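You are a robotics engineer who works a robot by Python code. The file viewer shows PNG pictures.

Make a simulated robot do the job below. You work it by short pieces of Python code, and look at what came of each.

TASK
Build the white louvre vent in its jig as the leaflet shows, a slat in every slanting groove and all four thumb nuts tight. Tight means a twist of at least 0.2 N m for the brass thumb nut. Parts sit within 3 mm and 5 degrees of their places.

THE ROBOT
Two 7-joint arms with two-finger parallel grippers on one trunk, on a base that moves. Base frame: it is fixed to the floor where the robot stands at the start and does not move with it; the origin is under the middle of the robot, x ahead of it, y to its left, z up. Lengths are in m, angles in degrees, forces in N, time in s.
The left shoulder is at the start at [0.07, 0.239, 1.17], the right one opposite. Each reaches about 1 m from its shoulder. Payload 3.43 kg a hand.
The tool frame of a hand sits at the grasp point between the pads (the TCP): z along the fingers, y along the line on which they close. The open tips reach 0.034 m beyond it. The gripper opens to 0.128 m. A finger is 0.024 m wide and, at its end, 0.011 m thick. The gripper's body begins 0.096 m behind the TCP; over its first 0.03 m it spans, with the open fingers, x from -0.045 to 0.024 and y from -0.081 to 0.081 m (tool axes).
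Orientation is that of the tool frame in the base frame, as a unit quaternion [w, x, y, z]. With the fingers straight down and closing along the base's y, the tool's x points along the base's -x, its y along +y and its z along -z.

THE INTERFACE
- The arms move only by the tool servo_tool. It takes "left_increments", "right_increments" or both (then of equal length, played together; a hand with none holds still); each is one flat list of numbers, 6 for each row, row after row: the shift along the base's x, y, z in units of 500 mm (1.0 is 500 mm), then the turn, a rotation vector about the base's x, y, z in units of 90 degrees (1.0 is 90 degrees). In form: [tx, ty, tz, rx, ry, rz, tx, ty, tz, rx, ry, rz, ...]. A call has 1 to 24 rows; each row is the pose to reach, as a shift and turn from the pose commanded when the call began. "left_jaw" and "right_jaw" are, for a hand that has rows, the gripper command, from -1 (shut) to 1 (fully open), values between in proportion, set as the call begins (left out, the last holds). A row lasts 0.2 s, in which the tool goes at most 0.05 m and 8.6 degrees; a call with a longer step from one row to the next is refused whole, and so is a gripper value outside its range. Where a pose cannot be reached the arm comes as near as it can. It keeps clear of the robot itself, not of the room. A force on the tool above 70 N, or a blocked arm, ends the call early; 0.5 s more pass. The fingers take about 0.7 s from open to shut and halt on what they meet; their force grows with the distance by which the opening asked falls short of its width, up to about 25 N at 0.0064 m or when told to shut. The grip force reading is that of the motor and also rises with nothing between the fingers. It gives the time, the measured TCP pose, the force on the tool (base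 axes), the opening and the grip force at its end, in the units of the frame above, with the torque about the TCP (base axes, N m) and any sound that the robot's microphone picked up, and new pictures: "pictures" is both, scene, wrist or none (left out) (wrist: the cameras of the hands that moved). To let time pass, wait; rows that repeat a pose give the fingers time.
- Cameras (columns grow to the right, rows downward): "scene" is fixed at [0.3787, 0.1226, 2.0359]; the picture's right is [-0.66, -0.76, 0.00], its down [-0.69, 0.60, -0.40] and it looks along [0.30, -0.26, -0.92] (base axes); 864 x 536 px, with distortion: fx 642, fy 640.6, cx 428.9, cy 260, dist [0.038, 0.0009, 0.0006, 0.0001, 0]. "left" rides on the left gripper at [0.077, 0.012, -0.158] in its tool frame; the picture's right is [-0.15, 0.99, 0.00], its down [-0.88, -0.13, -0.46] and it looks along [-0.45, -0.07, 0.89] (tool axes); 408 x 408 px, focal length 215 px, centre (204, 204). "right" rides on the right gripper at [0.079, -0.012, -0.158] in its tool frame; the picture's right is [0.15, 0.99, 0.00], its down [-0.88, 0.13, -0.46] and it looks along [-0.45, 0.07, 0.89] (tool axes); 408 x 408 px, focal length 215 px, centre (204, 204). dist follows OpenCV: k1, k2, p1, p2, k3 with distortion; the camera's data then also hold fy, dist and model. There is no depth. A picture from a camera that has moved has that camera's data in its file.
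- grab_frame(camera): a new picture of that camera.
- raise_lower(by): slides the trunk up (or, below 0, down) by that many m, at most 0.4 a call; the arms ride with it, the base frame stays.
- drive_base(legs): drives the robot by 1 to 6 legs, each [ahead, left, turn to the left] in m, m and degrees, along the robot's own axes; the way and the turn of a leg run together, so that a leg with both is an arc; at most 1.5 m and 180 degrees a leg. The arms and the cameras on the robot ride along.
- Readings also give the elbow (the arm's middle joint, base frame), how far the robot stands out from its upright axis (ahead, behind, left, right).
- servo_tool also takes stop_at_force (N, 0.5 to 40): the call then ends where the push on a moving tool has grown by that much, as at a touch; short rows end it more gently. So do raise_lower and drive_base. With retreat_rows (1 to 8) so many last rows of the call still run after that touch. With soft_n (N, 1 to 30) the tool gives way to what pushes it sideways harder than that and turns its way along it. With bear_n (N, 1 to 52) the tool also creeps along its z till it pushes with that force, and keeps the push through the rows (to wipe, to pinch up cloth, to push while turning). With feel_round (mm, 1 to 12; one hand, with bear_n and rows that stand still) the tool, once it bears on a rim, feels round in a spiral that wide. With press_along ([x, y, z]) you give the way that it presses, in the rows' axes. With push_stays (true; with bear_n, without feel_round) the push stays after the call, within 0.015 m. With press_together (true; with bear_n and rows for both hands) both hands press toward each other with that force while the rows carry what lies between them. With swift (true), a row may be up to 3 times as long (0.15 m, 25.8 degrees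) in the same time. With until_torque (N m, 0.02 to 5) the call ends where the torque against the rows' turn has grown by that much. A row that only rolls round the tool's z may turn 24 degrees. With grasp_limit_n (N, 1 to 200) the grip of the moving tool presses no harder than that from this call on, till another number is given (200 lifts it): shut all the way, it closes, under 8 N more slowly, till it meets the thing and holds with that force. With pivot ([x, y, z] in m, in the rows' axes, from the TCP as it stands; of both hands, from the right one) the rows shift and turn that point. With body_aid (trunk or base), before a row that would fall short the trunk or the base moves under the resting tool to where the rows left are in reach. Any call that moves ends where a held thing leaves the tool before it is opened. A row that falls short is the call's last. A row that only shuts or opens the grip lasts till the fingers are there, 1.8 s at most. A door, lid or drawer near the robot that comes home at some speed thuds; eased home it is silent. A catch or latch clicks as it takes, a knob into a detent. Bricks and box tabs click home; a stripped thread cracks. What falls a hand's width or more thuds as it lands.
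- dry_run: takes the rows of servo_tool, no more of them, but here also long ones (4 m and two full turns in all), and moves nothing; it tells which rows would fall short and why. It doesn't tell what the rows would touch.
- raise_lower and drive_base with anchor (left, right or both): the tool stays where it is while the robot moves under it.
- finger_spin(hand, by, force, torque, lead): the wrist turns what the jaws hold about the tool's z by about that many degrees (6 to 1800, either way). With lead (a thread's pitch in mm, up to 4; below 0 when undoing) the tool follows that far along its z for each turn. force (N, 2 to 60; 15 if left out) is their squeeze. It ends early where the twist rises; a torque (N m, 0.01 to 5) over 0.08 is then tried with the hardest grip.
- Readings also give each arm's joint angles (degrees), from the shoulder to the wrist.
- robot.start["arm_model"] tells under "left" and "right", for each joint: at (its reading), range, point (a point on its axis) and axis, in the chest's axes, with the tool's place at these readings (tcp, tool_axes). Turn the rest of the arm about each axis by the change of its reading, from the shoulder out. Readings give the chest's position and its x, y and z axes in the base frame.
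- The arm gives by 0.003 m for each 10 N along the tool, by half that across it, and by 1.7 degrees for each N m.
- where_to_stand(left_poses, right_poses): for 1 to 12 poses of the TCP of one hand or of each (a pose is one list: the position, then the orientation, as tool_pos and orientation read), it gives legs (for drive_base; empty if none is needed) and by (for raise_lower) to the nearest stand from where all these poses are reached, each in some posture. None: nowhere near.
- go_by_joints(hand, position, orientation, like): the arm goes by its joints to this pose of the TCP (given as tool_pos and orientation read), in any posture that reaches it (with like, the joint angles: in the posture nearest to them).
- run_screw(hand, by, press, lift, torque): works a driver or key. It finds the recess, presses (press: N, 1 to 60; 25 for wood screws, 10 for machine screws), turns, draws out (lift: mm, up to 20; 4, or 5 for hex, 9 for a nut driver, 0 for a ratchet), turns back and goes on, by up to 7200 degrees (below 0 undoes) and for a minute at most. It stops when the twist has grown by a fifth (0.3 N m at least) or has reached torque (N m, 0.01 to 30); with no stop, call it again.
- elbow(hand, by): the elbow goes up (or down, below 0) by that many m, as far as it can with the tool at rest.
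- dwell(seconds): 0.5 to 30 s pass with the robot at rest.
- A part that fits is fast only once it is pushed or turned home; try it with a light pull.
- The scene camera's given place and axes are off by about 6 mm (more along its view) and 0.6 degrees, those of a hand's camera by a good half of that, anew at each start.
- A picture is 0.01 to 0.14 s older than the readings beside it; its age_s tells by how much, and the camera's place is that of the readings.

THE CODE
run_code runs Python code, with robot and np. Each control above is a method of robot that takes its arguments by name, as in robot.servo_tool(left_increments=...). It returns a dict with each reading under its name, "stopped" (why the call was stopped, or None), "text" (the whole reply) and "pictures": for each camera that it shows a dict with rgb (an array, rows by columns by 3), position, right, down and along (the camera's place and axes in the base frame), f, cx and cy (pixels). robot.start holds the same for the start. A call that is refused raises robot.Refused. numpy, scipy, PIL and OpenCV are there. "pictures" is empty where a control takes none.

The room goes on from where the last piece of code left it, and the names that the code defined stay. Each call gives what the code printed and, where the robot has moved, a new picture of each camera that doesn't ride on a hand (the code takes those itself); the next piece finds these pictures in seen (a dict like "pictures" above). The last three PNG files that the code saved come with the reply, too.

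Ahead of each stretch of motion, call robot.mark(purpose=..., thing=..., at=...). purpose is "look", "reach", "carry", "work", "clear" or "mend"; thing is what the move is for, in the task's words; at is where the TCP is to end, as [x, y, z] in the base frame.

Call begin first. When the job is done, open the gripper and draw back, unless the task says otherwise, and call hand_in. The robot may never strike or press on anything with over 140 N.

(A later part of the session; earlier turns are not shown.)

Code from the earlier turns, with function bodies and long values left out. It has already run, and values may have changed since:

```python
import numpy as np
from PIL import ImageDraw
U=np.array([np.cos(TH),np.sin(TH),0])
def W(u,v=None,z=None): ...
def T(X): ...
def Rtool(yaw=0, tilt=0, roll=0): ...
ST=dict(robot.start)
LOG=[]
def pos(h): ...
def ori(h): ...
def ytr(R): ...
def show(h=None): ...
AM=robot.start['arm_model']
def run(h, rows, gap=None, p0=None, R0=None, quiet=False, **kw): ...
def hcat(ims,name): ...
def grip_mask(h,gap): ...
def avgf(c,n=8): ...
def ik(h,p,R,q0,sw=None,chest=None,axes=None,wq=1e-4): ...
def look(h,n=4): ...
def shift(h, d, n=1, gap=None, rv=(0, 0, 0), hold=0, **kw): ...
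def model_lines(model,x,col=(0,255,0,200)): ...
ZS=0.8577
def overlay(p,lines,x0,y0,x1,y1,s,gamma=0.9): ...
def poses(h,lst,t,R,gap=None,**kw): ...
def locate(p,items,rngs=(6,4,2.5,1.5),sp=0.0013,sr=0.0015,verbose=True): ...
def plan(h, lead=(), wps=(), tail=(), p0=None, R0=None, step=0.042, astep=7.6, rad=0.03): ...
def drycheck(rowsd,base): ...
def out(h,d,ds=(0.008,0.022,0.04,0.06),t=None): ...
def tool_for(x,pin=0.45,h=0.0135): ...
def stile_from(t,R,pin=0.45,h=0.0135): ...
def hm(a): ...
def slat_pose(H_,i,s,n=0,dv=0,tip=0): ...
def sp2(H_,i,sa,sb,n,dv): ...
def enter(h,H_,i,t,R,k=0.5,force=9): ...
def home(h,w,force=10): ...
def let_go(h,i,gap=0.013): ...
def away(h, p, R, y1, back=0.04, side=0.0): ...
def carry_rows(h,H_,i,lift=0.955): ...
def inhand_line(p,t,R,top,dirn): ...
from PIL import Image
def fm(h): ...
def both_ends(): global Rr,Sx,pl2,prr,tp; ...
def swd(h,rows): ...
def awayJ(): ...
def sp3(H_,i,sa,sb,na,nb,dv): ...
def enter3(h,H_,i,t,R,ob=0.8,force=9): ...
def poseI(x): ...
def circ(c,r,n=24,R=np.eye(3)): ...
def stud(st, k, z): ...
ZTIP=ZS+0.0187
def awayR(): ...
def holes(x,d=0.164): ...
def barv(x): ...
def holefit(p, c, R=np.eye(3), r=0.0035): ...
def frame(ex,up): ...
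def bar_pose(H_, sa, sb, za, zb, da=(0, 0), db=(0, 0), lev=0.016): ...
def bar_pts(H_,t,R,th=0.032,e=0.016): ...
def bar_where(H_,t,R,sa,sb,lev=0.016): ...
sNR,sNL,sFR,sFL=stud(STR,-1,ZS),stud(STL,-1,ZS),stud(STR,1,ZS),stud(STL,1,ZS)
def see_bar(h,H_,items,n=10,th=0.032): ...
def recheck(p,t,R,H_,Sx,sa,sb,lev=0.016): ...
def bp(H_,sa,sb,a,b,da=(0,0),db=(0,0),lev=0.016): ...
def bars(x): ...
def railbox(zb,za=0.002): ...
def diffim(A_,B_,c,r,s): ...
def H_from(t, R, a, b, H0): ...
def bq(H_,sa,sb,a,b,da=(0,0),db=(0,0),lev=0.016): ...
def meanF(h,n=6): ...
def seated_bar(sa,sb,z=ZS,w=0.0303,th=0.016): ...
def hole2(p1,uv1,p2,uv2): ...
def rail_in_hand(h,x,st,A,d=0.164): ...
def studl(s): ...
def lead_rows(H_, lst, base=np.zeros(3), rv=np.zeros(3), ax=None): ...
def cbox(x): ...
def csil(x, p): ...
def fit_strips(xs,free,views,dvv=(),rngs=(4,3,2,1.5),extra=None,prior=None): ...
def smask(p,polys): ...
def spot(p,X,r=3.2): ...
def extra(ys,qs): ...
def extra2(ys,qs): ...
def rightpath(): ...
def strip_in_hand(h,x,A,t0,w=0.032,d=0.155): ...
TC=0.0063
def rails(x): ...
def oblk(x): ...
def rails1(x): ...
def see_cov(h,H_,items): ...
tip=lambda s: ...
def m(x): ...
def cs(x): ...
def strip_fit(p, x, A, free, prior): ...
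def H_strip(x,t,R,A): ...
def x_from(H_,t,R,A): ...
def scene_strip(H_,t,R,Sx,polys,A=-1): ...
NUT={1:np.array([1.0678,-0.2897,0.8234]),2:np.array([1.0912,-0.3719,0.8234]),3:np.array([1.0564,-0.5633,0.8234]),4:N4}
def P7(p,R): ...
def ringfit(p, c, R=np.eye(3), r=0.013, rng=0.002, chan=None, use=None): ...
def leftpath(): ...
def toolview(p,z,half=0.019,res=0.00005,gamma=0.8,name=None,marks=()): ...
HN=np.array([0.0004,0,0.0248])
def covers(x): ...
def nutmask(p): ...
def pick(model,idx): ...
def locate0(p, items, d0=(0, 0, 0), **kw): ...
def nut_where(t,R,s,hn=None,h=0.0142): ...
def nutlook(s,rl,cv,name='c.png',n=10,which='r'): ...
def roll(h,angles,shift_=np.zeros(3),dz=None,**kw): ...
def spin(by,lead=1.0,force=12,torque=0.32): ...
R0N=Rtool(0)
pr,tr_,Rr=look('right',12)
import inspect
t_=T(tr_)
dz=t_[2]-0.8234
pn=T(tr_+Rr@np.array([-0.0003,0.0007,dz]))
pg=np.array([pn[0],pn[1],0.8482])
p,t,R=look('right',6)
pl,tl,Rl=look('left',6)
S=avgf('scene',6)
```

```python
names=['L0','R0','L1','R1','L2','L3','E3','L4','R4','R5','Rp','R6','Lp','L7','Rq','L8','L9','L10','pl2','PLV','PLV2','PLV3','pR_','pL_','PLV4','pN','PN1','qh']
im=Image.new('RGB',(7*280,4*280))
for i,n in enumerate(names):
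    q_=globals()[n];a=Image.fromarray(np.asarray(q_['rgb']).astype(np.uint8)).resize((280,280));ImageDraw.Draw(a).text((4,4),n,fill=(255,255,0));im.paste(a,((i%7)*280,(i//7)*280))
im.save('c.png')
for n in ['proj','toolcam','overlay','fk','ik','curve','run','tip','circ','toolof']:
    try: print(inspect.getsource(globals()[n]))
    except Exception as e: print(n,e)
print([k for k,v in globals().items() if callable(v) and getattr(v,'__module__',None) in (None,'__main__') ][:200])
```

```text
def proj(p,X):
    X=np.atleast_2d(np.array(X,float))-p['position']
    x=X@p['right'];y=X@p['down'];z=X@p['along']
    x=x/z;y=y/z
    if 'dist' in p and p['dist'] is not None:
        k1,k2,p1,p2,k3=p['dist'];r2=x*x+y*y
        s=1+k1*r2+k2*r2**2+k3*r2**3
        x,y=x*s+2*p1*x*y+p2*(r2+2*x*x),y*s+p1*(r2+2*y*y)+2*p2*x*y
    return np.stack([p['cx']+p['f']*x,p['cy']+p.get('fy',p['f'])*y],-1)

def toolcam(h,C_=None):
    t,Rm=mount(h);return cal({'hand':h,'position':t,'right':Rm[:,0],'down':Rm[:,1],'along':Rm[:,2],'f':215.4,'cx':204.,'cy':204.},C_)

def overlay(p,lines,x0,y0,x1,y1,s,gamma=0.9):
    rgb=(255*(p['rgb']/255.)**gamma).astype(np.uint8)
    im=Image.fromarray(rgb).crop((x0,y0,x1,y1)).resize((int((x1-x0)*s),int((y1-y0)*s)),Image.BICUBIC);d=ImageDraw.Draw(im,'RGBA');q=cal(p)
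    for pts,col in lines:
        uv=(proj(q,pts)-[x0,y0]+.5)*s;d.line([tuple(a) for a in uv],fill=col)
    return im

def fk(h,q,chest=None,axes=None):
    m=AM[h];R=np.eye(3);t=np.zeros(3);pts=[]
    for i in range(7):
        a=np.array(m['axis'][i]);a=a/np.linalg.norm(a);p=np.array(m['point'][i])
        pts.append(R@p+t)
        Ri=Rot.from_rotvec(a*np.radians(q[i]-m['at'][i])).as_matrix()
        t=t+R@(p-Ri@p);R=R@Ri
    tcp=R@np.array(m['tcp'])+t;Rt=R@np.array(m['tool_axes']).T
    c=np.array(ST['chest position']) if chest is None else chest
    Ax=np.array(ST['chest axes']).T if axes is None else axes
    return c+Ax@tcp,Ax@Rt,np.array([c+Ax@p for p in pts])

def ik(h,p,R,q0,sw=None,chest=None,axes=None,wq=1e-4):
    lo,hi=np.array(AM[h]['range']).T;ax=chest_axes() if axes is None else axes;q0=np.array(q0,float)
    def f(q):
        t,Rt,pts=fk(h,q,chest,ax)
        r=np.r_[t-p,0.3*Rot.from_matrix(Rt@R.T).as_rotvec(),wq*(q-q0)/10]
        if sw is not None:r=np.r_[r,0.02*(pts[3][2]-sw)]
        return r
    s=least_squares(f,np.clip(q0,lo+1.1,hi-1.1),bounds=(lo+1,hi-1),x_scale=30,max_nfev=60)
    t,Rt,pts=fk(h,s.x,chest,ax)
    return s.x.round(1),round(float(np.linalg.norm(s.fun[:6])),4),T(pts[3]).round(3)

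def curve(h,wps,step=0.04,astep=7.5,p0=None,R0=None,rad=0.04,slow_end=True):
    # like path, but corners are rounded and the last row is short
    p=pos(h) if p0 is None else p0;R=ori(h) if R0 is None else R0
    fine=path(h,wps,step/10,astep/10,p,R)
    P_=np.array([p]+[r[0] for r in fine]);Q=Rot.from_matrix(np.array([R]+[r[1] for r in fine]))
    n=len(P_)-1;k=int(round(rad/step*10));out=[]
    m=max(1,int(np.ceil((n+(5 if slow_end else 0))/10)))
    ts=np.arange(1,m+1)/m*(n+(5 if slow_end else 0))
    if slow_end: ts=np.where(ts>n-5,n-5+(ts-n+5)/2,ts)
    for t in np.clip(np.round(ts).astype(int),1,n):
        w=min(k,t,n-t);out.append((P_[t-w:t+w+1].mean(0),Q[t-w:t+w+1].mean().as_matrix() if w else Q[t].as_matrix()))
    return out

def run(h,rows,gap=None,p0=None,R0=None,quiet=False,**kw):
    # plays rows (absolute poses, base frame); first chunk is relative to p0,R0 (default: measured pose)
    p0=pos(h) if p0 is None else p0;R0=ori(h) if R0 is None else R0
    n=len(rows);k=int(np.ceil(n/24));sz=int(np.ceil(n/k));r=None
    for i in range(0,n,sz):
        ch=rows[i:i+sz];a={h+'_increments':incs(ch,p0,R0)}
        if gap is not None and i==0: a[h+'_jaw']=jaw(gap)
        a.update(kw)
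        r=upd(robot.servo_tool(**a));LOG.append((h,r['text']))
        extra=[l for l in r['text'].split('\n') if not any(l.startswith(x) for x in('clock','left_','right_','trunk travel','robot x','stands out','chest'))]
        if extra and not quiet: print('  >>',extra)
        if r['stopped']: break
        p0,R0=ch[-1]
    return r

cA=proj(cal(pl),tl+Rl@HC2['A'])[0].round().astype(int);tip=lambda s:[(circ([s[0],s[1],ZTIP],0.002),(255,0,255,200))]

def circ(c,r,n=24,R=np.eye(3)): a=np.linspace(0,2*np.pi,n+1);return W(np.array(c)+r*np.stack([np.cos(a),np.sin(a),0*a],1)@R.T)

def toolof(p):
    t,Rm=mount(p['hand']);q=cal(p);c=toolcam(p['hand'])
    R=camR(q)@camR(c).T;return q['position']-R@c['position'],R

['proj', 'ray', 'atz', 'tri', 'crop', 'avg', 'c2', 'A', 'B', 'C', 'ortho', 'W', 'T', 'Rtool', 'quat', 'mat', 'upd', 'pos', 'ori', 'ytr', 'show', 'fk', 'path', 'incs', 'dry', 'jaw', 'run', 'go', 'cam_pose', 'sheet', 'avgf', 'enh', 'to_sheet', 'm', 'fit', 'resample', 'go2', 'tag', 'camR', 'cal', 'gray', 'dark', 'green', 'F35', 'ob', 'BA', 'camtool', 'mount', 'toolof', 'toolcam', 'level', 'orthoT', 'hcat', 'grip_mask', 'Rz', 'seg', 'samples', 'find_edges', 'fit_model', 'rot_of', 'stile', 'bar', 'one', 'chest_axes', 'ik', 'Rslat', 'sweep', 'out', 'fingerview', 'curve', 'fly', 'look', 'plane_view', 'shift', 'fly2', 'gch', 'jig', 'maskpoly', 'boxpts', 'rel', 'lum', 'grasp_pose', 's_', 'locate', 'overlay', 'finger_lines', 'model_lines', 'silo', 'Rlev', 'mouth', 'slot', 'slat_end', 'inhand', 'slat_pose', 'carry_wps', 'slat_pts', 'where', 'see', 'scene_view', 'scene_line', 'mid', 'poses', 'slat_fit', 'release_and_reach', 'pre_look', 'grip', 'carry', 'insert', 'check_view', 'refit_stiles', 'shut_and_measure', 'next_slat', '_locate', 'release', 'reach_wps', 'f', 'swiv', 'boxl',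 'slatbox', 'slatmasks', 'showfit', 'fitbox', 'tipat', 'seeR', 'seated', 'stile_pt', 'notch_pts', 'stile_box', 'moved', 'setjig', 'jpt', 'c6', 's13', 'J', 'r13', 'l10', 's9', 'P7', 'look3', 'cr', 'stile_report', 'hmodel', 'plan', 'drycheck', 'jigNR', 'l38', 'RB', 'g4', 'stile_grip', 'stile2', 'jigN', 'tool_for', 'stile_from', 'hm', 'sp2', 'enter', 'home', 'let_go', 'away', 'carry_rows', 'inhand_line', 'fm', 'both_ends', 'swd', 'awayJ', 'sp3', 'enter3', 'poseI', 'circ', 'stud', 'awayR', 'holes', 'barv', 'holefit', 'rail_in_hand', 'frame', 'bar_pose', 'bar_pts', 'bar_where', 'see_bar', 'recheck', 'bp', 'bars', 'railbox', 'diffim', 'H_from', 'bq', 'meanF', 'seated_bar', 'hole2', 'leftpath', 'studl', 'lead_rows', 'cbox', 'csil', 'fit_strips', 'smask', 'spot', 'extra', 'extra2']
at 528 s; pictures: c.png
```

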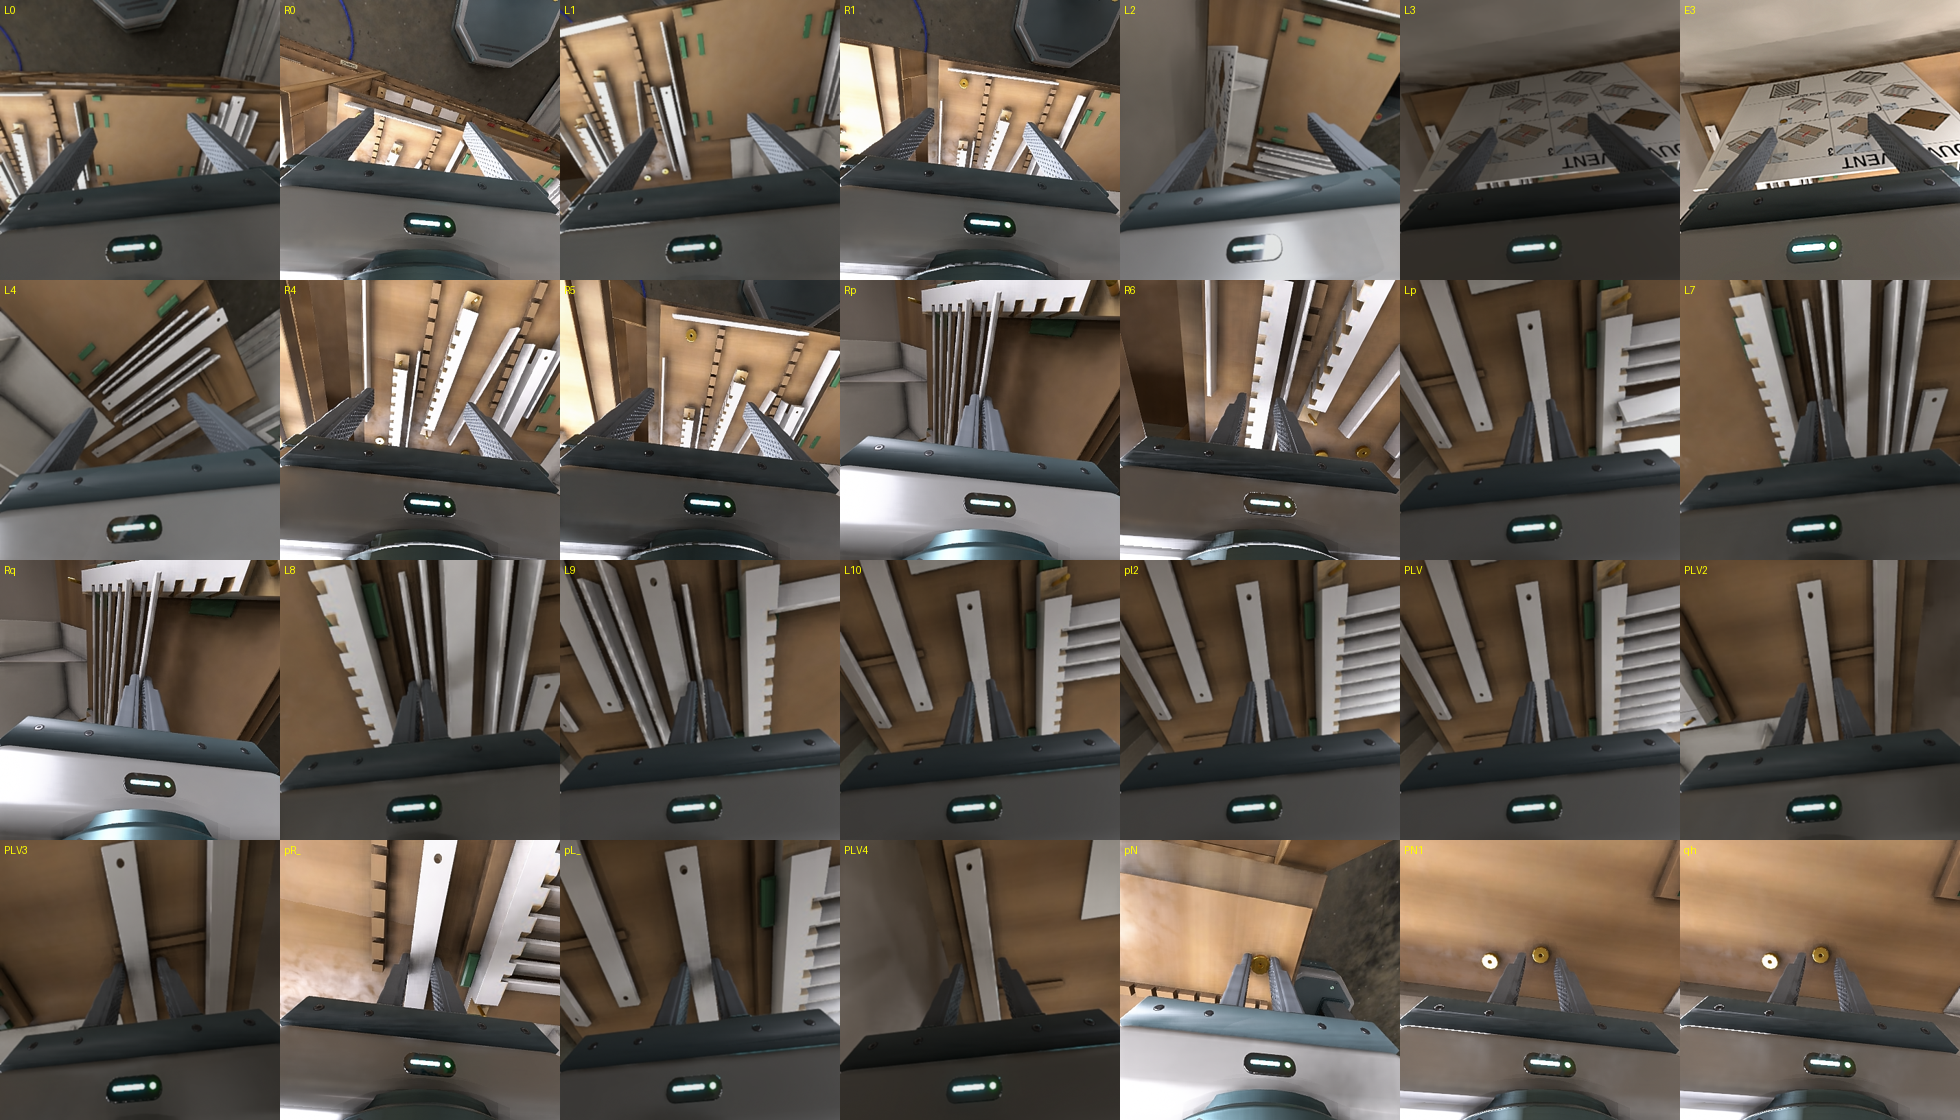

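```python
S=avgf('scene',12)
def boxlines(t,R,x,y,z,col):
    L=[]
    for zz in z: L.append((t+np.array([[x[0],y[0],zz],[x[1],y[0],zz],[x[1],y[1],zz],[x[0],y[1],zz],[x[0],y[0],zz]])@R.T,col))
    for xx in x:
        for yy in y: L.append((t+np.array([[xx,yy,z[0]],[xx,yy,z[1]]])@R.T,col))
    return L
t,R=pos('right'),ori('right')
L=boxlines(t,R,(-0.045,0.024),(-0.081,0.081),(-0.126,-0.096),(0,255,0,200))+[(t+np.array([[0,0,0.034],[0,0,-0.236]])@R.T,(255,0,0,200))]+[(t+np.array([[0.079,-0.012,-0.158],[0.079-0.45*0.02,-0.012,-0.158+0.89*0.02]])@R.T,(255,255,0,255))]
a=overlay(S,L,395,5,505,145,7,0.7);b=overlay(S,[],395,5,505,145,7,0.7)
hcat([a,b],'c.png')
# board model in scene and wrist pictures
BT=[(W(np.array([[1.006,-0.017,1.074],[1.006,0.403,1.074]])),(0,255,0,200))]
hcat([overlay(globals()[n],BT,0,0,408,408,1.55,0.6) for n in('L2','Rp','L3')],'d.png')
overlay(S,BT,90,100,420,330,4,0.9).save('e.png')
```

```text
at 528 s; pictures: c.png, d.png, e.png
```

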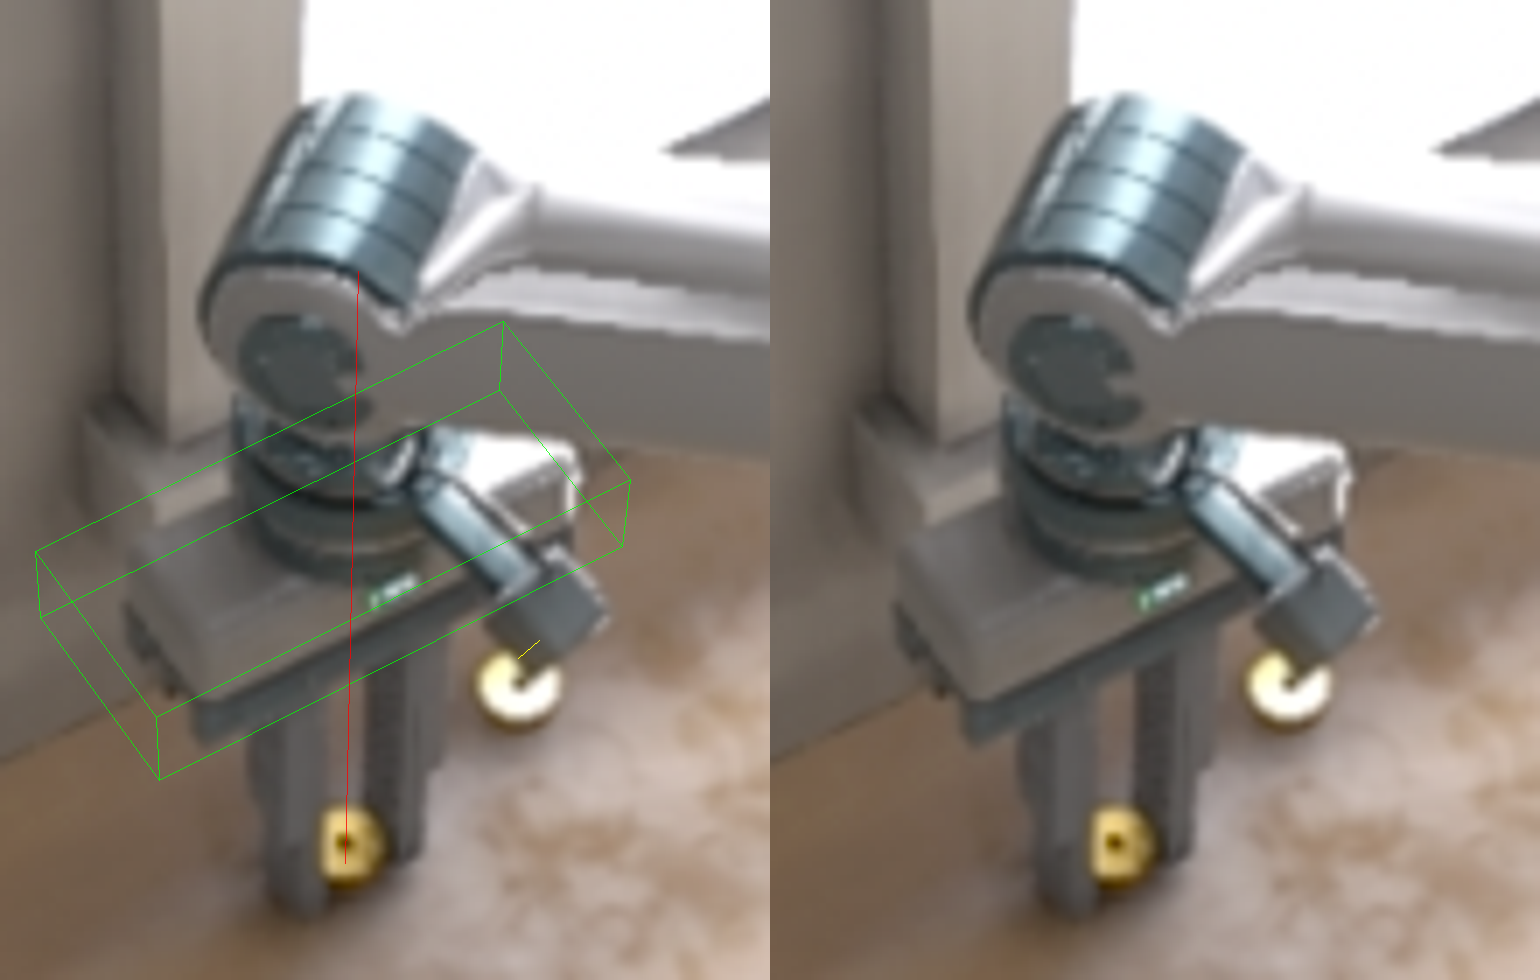

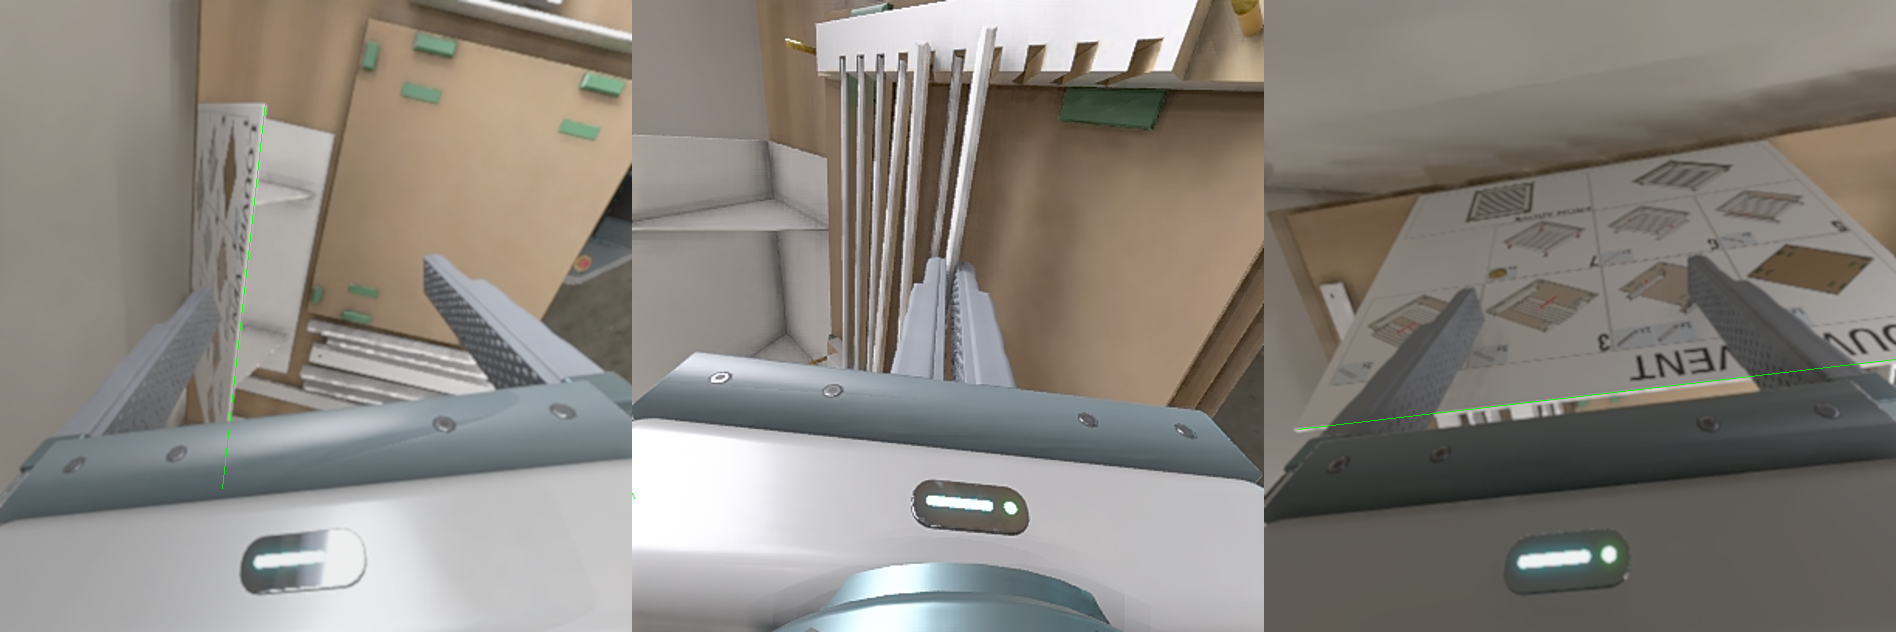

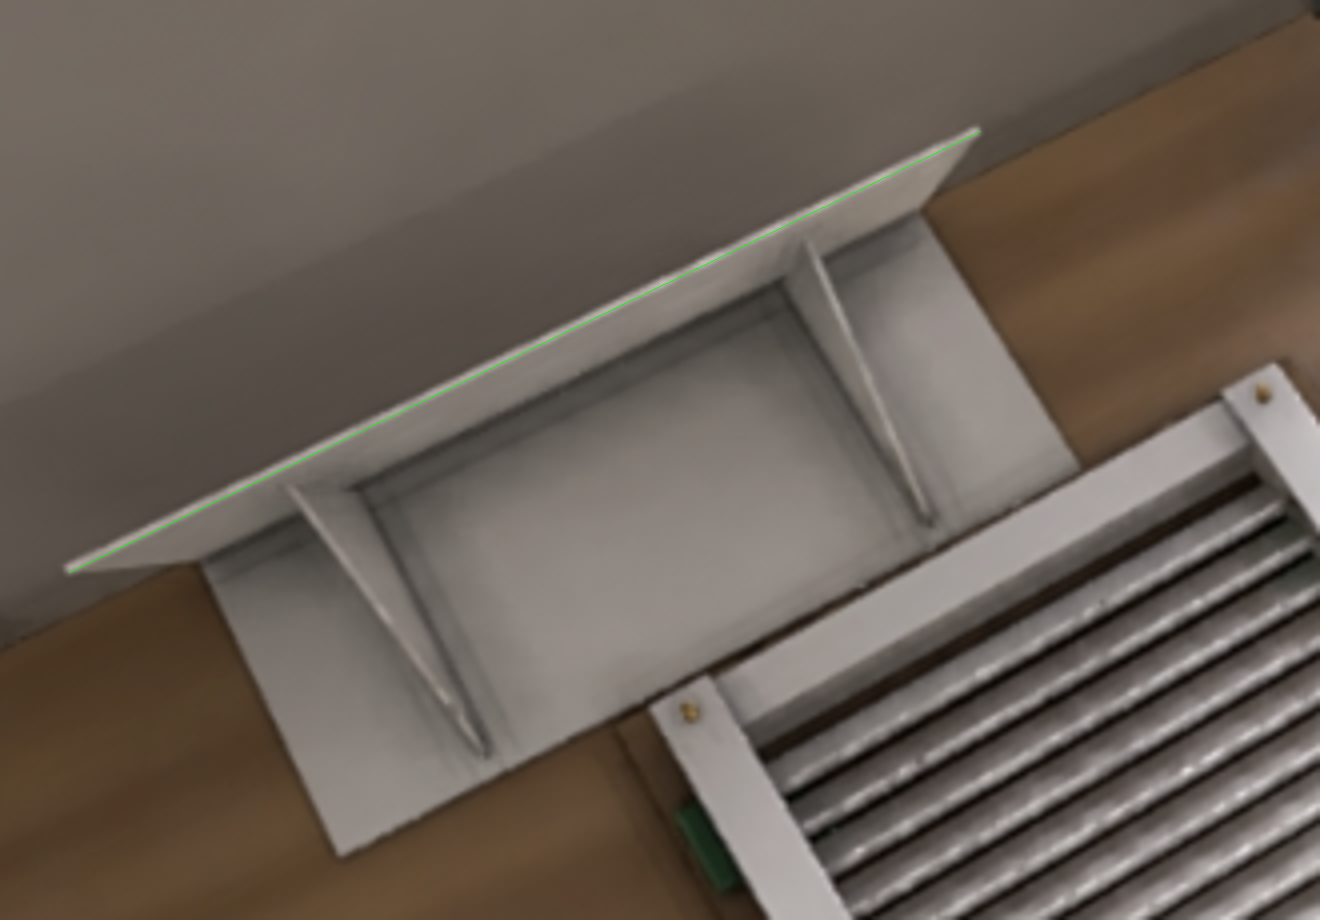

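```python
print(AM['right']['range'])
for l in LOG[-25:]:
    if l[0]=='spin': print(l[1]);print('--')
def hand_pts():
    P=[[x,y,z] for x in(-0.026,0.026) for y in(-0.066,0.066) for z in(-0.096,-0.135)]+[[x,y,z] for x in(0.065,0.107) for y in(-0.028,0.028) for z in(-0.14,-0.19)]+[[-0.047,y,z] for y in(-0.02,0.02) for z in(-0.096,-0.19)]
    return np.array(P)
HP=hand_pts()
def stand_clear(p,R):
    X=np.array([T(p+R@a) for a in np.vstack([HP,[[0,0,0.034]]])])
    # leaning board from (1.12,0.81) to (1.006,1.074), v -0.017..0.403
    a=np.array([1.12,0.81]);b=np.array([1.006,1.074]);d=b-a;s=np.clip(((X[:,[0,2]]-a)@d)/(d@d),0,1);e=np.linalg.norm(X[:,[0,2]]-a-s[:,None]*d,axis=1)
    dv=np.maximum(0,np.maximum(-0.017-X[:,1],X[:,1]-0.403));return np.hypot(e,dv).min()
YF=112
RF=Rtool(YF);t0=T(pos('right'))
hv=np.array([sFL[0],sFL[1],0.9445])-np.r_[T(RF@np.array([HN[0],HN[1],0]))[:2],0]
lead=out('right',(0,0,1),(0.008,0.025))
wps=[((1.04,-0.28,0.93),Rtool(8)),((0.90,-0.17,0.96),Rtool(40)),((0.885,0.08,0.962),Rtool(90)),(hv+[-0.004,-0.012,0.012],RF),(hv,RF)]
rows=plan('right',lead,wps,(),rad=0.05)
q=ST['right_joint angles']
for p_,R_ in rows:
    q,e,el=ik('right',p_,R_,q);print(T(p_).round(3),ytr(R_),q,e,el,'clear %.3f'%stand_clear(p_,R_))
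drycheck({'right':rows},{'right':(pos('right'),ori('right'))})
pc=W(np.array([sFL[0],sFL[1],0.907]))
for sw in(None,1.05,1.12,1.2,1.3):
    qq=q
    for y in(112,22,-68):
        qq,e,el=ik('right',pc,Rtool(y),qq,sw=sw);print(sw,y,qq,e,el,'clear %.3f'%stand_clear(pc,Rtool(y)))
```

```text
[[-66.0, 170.0], [-23.0, 147.0], [-147.0, 147.0], [2.0, 144.0], [-164.0, 164.0], [-115.0, 115.0], [-172.0, 172.0]]
clock: 494.3
left_tool_pos: [0.6491, 0.1152, 0.9833]
left_orientation: [0.0, 0.997, -0.074, 0.001]
left_contact_force: [-0.9, -0.5, -0.1]
left_mean force: [0.22, -0.03, -0.23]
left_moment: [0.0, -0.01, 0.02]
left_finger_gap: 0.0469
left_grasp_force: 0.0
left_joint angles: [100.9, 57.1, -111.3, 140.9, -96.0, 77.8, 84.4]
left_elbow: [0.6267, 0.4435, 1.2949]
right_tool_pos: [0.5887, -0.2173, 0.9053]
right_orientation: [0.003, 0.288, 0.958, -0.002]
right_contact_force: [0.2, 0.6, 0.3]
right_mean force: [0.08, -0.03, -0.11]
right_moment: [-0.03, 0.0, 0.0]
right_finger_gap: 0.041
right_grasp_force: 0.0
right_joint angles: [51.1, 24.7, -68.6, 132.5, 63.7, -114.7, 119.2]
right_elbow: [0.5292, -0.5266, 1.0178]
trunk travel left (down, up): [-0.738, 0.202]
robot x, y, heading: [0.2129, -0.0745, -9.6]
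stands out: [0.501, 0.299, 0.661, 0.467]
chest position: [0.2152, -0.0748, 1.2575]
chest axes: [[0.9862, -0.1656, -0.0034], [0.1656, 0.9862, -0.0009], [0.0035, 0.0003, 1.0]]
fingers rolled: 1080.0
strokes: 7
--
clock: 517.6
left_tool_pos: [0.6491, 0.1152, 0.9834]
left_orientation: [0.0, 0.997, -0.074, 0.001]
left_contact_force: [-0.6, 0.3, 0.1]
left_mean force: [-0.09, -0.03, 0.08]
left_moment: [0.02, 0.01, 0.01]
left_finger_gap: 0.0469
left_grasp_force: 0.0
left_joint angles: [100.9, 57.1, -111.3, 140.9, -96.0, 77.8, 84.4]
left_elbow: [0.6267, 0.4435, 1.2949]
right_tool_pos: [0.5886, -0.2179, 0.9066]
right_orientation: [0.001, -0.277, 0.961, -0.002]
right_contact_force: [0.7, -1.2, -0.1]
right_mean force: [0.17, -0.04, -0.21]
right_moment: [0.02, 0.05, 0.01]
right_finger_gap: 0.0415
right_grasp_force: 0.1
right_joint angles: [60.4, 27.2, -78.9, 132.5, 67.8, -105.0, 58.0]
right_elbow: [0.5561, -0.5483, 1.0709]
trunk travel left (down, up): [-0.739, 0.201]
robot x, y, heading: [0.2129, -0.0745, -9.6]
stands out: [0.501, 0.299, 0.661, 0.477]
chest position: [0.2153, -0.0749, 1.2575]
chest axes: [[0.9862, -0.1656, -0.0035], [0.1656, 0.9862, -0.0008], [0.0036, 0.0002, 1.0]]
fingers rolled: 119.0
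strokes: 3
stopped: the twist at the wrist rose to the torque asked for
--
[ 1.067 -0.29   0.855] [ 0.06 -0.32 -0.26] [ 64.7  62.8 -76.7  64.7  83.8 -77.3  37. ] 0.0 [ 0.788 -0.46   1.171] clear 0.206
[ 1.067 -0.29   0.872] [ 0.06 -0.32 -0.26] [ 66.1  63.6 -76.4  66.   83.8 -79.   37.5] 0.0 [ 0.788 -0.464  1.178] clear 0.206
[ 1.048 -0.282  0.908] [ 5.36 -0.12 -0.11] [ 68.3  66.7 -75.9  73.9  83.7 -82.3  37. ] 0.0 [ 0.781 -0.482  1.194] clear 0.199
[ 1.026 -0.268  0.928] [11.05 -0.03 -0.03] [ 69.4  68.5 -75.7  81.   83.6 -84.2  36.6] 0.0 [ 0.777 -0.493  1.202] clear 0.181
[ 0.996 -0.245  0.939] [18.12 -0.   -0.  ] [ 70.   69.5 -75.7  88.6  83.4 -85.5  36.2] 0.0 [ 0.774 -0.499  1.206] clear 0.158
[ 0.963 -0.22   0.946] [25.56 -0.   -0.  ] [ 70.4  69.5 -75.9  95.8  83.  -86.5  35.8] 0.0 [ 0.774 -0.499  1.207] clear 0.140
[ 0.931 -0.194  0.953] [32.99 -0.   -0.  ] [ 70.9  68.8 -76.  102.   82.7 -87.7  35.3] 0.0 [ 0.777 -0.494  1.207] clear 0.140
[ 0.91  -0.167  0.958] [39.72 -0.   -0.  ] [ 71.6  66.8 -76.2 105.3  82.4 -88.9  33.8] 0.0 [ 0.784 -0.481  1.205] clear 0.129
[ 0.898 -0.133  0.96 ] [47.26 -0.   -0.  ] [ 72.5  63.1 -76.6 106.   82.1 -90.1  30.5] 0.0 [ 0.795 -0.456  1.2  ] clear 0.115
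[ 0.896 -0.096  0.961] [54.85 -0.   -0.  ] [ 73.6  58.3 -77.1 104.   81.6 -91.   25.6] 0.0 [ 0.808 -0.422  1.196] clear 0.087
[ 0.893 -0.062  0.961] [61.68 -0.   -0.  ] [ 74.5  54.  -77.6 101.7  81.3 -91.6  20.7] 0.0 [ 0.817 -0.391  1.193] clear 0.070
[ 0.891 -0.024  0.961] [69.27 -0.   -0.  ] [ 75.5  49.1 -78.3  98.5  81.  -92.1  14.8] 0.0 [ 0.824 -0.355  1.19 ] clear 0.047
[0.889 0.014 0.961] [76.86 -0.   -0.  ] [ 76.5  44.2 -79.   94.8  80.7 -92.3   8.4] 0.0 [ 0.829 -0.318  1.189] clear 0.050
[0.887 0.049 0.962] [83.67 -0.   -0.  ] [ 77.3  39.8 -79.6  90.8  80.5 -92.4   2.1] 0.0 [ 0.83  -0.285  1.189] clear 0.053
[0.889 0.088 0.961] [91.03 -0.   -0.  ] [ 78.3  34.6 -80.2  84.9  80.3 -92.2  -5.9] 0.0 [ 0.829 -0.245  1.19 ] clear 0.053
[0.896 0.128 0.96 ] [98.15 -0.   -0.  ] [ 79.2  28.9 -80.9  77.   80.1 -91.6 -15.1] 0.0 [ 0.823 -0.203  1.192] clear 0.045
[0.905 0.168 0.958] [105.03  -0.    -0.  ] [ 80.1  22.6 -81.5  67.   80.  -90.8 -25.6] 0.0 [ 0.812 -0.157  1.195] clear 0.035
[0.914 0.204 0.954] [110.73  -0.    -0.  ] [ 80.8  16.4 -82.   56.3  79.9 -89.7 -35.6] 0.0 [ 0.796 -0.113  1.198] clear 0.026
[0.919 0.221 0.944] [112.  -0.  -0.] [ 80.7  13.  -82.3  49.8  79.6 -88.5 -39.9] 0.0 [ 0.785 -0.09   1.195] clear 0.017
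None 112 [ 78.1  12.1 -83.   47.6  78.6 -85.5 -41. ] 0.0 [ 0.779 -0.086  1.176] clear 0.028
None 22 [ 75.7  11.7 -76.2  47.5  72.6 -88.4  48.2] 0.0 [ 0.776 -0.085  1.162] clear 0.043
None -68 [ 68.7   8.6 -55.1  47.5  53.4 -96.9 133.9] 0.0 [ 0.757 -0.076  1.122] clear 0.028
1.05 112 [  62.5    1.9  -30.4   47.6   28.6 -104.5  -54.9] 0.0001 [ 0.725 -0.051  1.087] clear 0.028
1.05 22 [  59.7   -6.2   -7.7   47.6    3.9 -107.5   24.2] 0.0 [ 0.688 -0.017  1.073] clear 0.043
1.05 -68 [  59.5   -9.7    1.3   47.5   -6.1 -107.4  109.7] 0.0 [ 0.674 -0.002  1.073] clear 0.028
1.12 112 [ 69.7   9.2 -58.3  47.6  56.4 -95.7 -45.3] 0.0 [ 0.761 -0.078  1.128] clear 0.028
1.12 22 [ 68.    8.1 -52.7  47.5  51.1 -97.7  43.2] 0.0 [ 0.755 -0.074  1.118] clear 0.043
1.12 -68 [  65.1    5.4  -42.1   47.5   40.7 -101.3  129.7] 0.0 [ 0.742 -0.065  1.101] clear 0.028
1.2 112 [ 81.8  12.3 -93.3  47.6  87.7 -80.9 -40.5] 0.0 [ 0.783 -0.084  1.197] clear 0.028
1.2 22 [ 82.2  12.2 -94.4  47.5  88.6 -80.5  49.5] 0.0 [ 0.783 -0.084  1.2  ] clear 0.043
1.2 -68 [ 82.2  12.2 -94.5  47.5  88.7 -80.4 139.5] 0.0 [ 0.783 -0.084  1.2  ] clear 0.028
1.3 112 [  95.8    5.8 -136.6   47.6  129.1  -62.6  -46.9] 0.0 [ 0.766 -0.049  1.279] clear 0.028
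1.3 22 [  97.9    3.  -146.    47.5  139.6  -59.5   39.6] 0.0 [ 0.756 -0.036  1.292] clear 0.043
1.3 -68 [  97.9    3.  -146.    47.5  139.6  -59.5  129.6] 0.0 [ 0.756 -0.036  1.292] clear 0.028
at 528 s; pictures: scene
```

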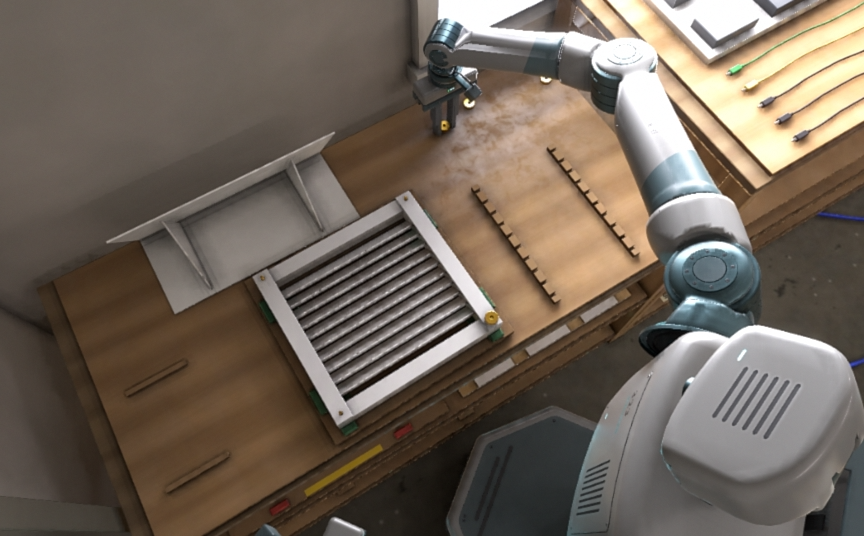

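```python
robot.mark(purpose='carry',thing='second thumb nut, onto the far-left stud',at=list(W(np.array([sFL[0],sFL[1],0.909]))))
run('right',rows,None,quiet=True);show('right')
p,t,R=look('right',10)
hcat([Image.fromarray(p['rgb']).resize((900,900),Image.LANCZOS),overlay(p,model_lines(covers,dict(which='l'))+model_lines(rails,{})+tip(sFL),104,60,304,260,4.5,0.9)],'c.png')
```

```text
right uvz [0.9203 0.2238 0.9468] yaw,tilt,roll [111.88  -0.2    0.11] F [ 0.6 -0.4  0. ] M [ 0.02 -0.03 -0.01] gap 0.0264 g 24.9 
   q [80.7, 13.6, -81.6, 51.2, 79.2, -88.9, -38.9] elbow [ 0.789 -0.094  1.195]
t 532.9 stopped None chest [ 0.214 -0.125  1.261]
at 533 s; pictures: scene, c.png
```

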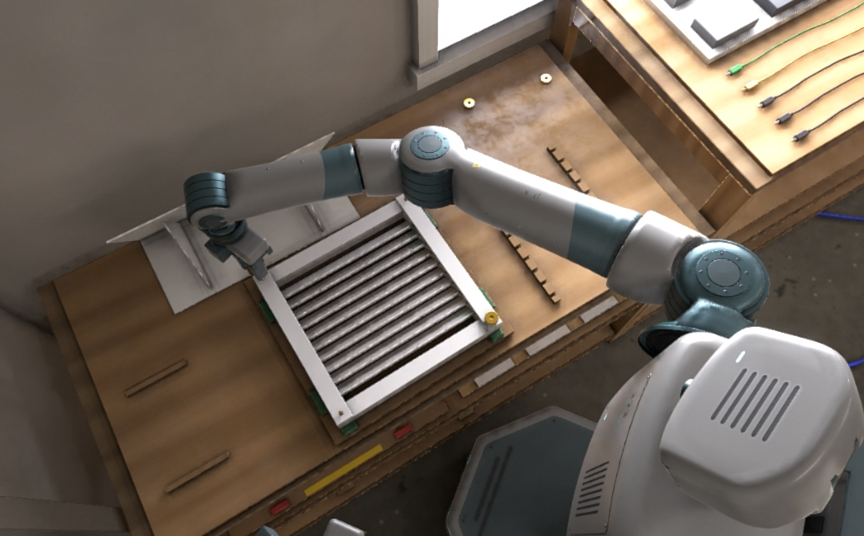

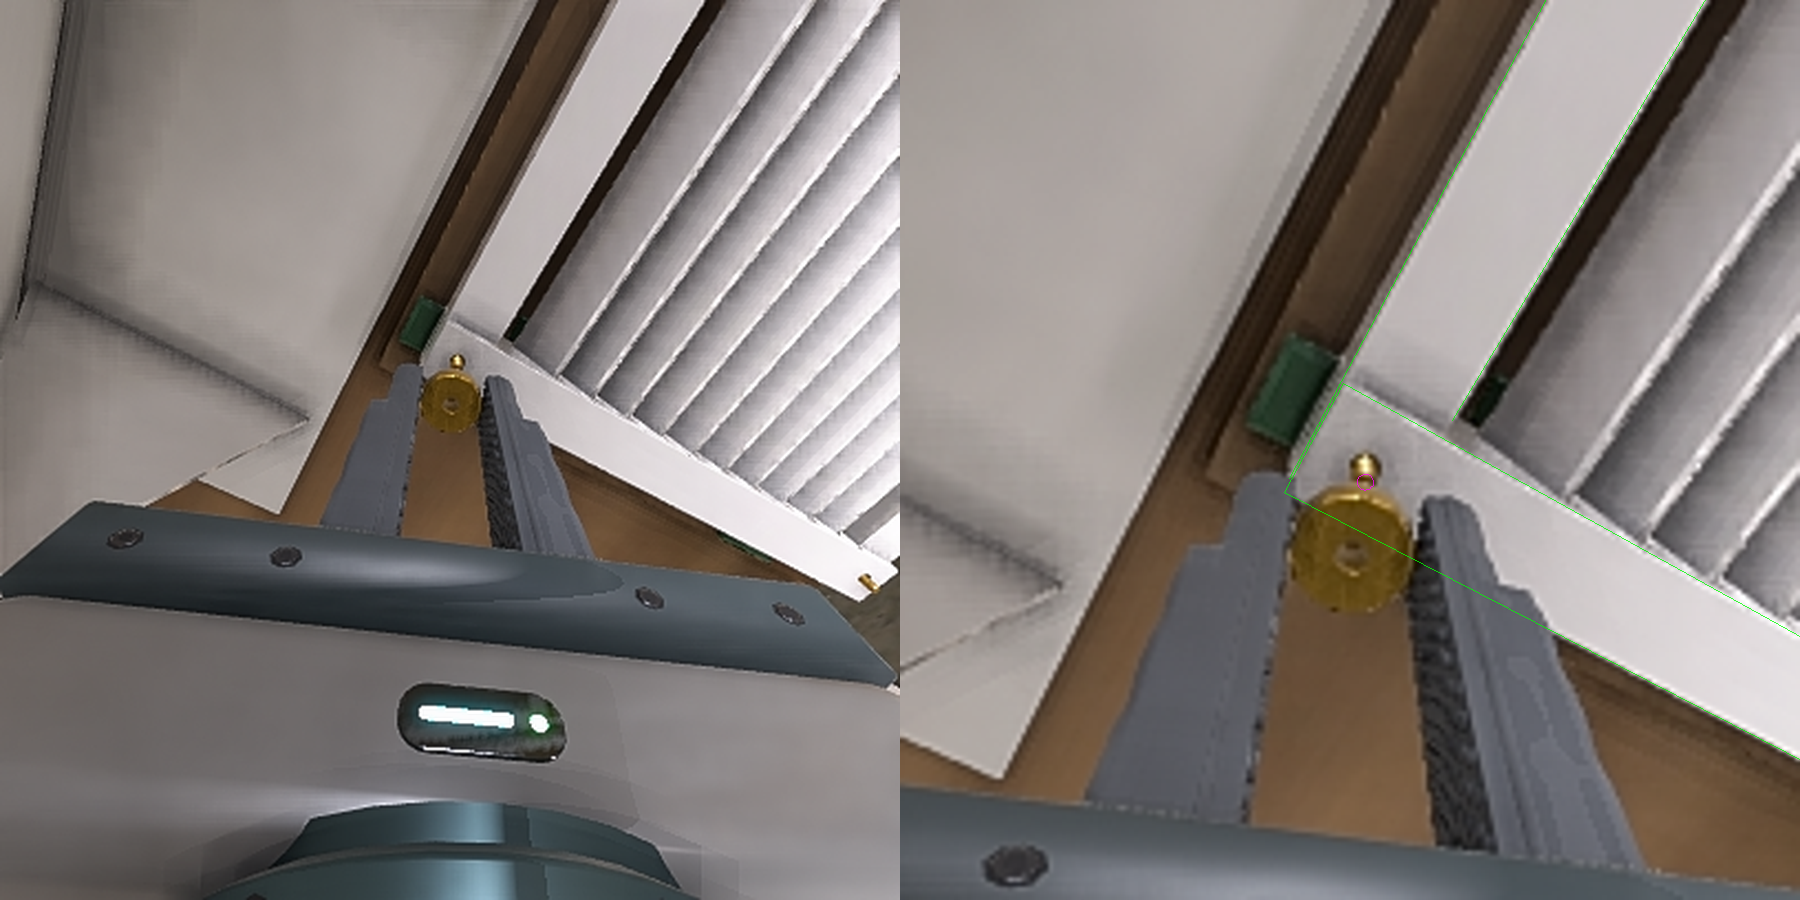

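```python
p,t,R=look('right',16);p['mask']=grip_mask('right',ST['right_finger_gap'])|nutmask(p)
t,R=locate(p,[(pick(rails,[2,3]),{}),(pick(covers,[0,1]),dict(which='l'))],sp=0.002);print(T(t).round(4),ytr(R));nut_where(t,R,sFL)
def studlines(s):
    return [(circ([s[0],s[1],ZTIP],0.002),(255,0,255,200)),(circ([s[0],s[1],ZS+TC],0.0033),(0,255,255,200))]
hcat([overlay(p,model_lines(covers,dict(which='l'))+model_lines(rails,{})+studlines(sFL),180,138,236,200,15,1.1),toolview(p,0.0248)],'c.png')
```

```text
view shift mm [ 0.8 -0.3  3. ] deg [-0.07 -0.04 -0.03] bias 0.23 n [65, 88] med 0.11
[0.9222 0.2224 0.9492] [111.73  -0.22   0.04]
nut foot off the stud: dU 3.4 dV 1.7, over the tip 33.8 mm
at 533 s; pictures: c.png
```

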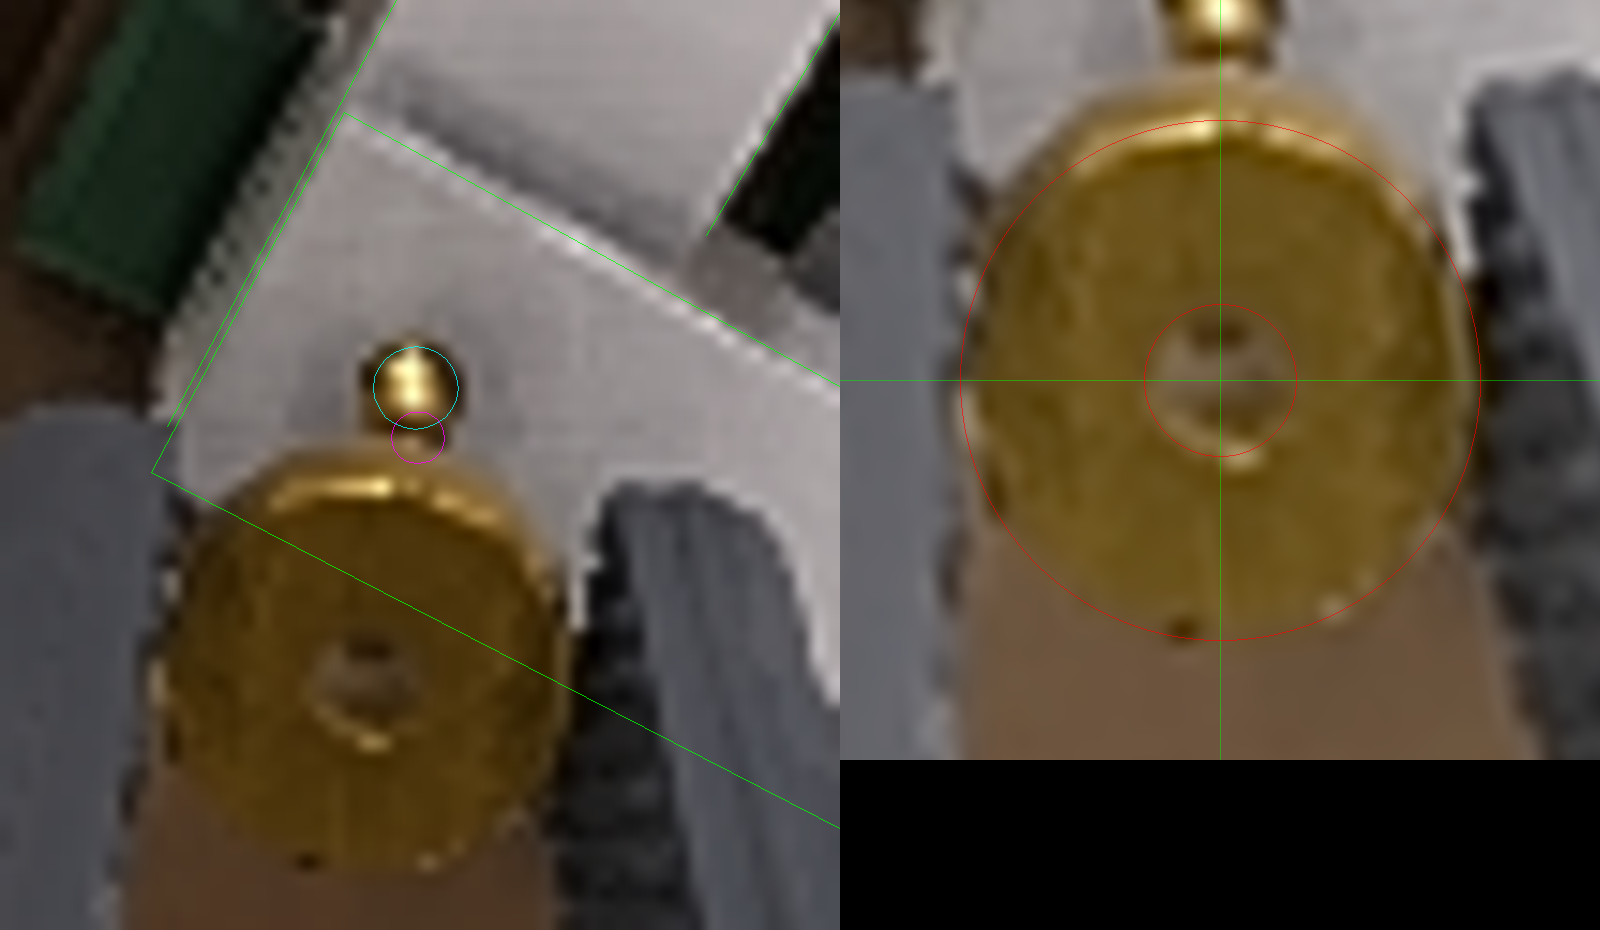

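```python
HN2=np.array([-0.0001,0,0.0248]);RF=Rtool(112)
sF=sFL+0.0002*U
tg=np.array([sF[0],sF[1],0.9185])-np.r_[T(RF@np.array([HN2[0],HN2[1],0]))[:2],0];t_=T(t)
poses('right',[(tg+(t_-tg)*[g,g,f],RF) for g,f in((0.3,0.6),(0,0.25),(0,0.05),(0,0))],t,R);show('right')
def nutlook2(s,rl,cv,which,hn,n=14,name='c.png'):
    p,t,R=look('right',n);p['mask']=grip_mask('right',ST['right_finger_gap'])|nutmask(p)
    t,R=locate(p,[(pick(rails,rl),{}),(pick(covers,cv),dict(which=which))],sp=0.002);print(T(t).round(4),ytr(R));d=nut_where(t,R,s,hn)
    hcat([overlay(p,model_lines(covers,dict(which=which))+model_lines(rails,{})+studlines(s),140,110,270,220,7,1.1),toolview(p,0.0248)],name);return p,t,R,d
p,t,R,d=nutlook2(sF,[2,3],[0,1],'l',HN2)
```

```text
right uvz [0.9165 0.2203 0.9164] yaw,tilt,roll [112.29  -0.16  -0.04] F [ 0.8  0.3 -1.5] M [-0.01  0.02 -0.01] gap 0.0264 g 25.0 
   q [78.3, 13.8, -81.8, 51.6, 77.8, -87.0, -39.1] elbow [ 0.786 -0.096  1.181]
t 534.1 stopped None chest [ 0.214 -0.125  1.261]
view shift mm [ 2.5 -2.2 13.4] deg [-0.3  -0.06 -0.05] bias 1.21 n [55, 73] med 0.26
[0.9201 0.2168 0.9297] [112.22  -0.15  -0.22]
nut foot off the stud: dU 0.9 dV -3.7, over the tip 14.3 mm
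at 534 s; pictures: scene, c.png
```

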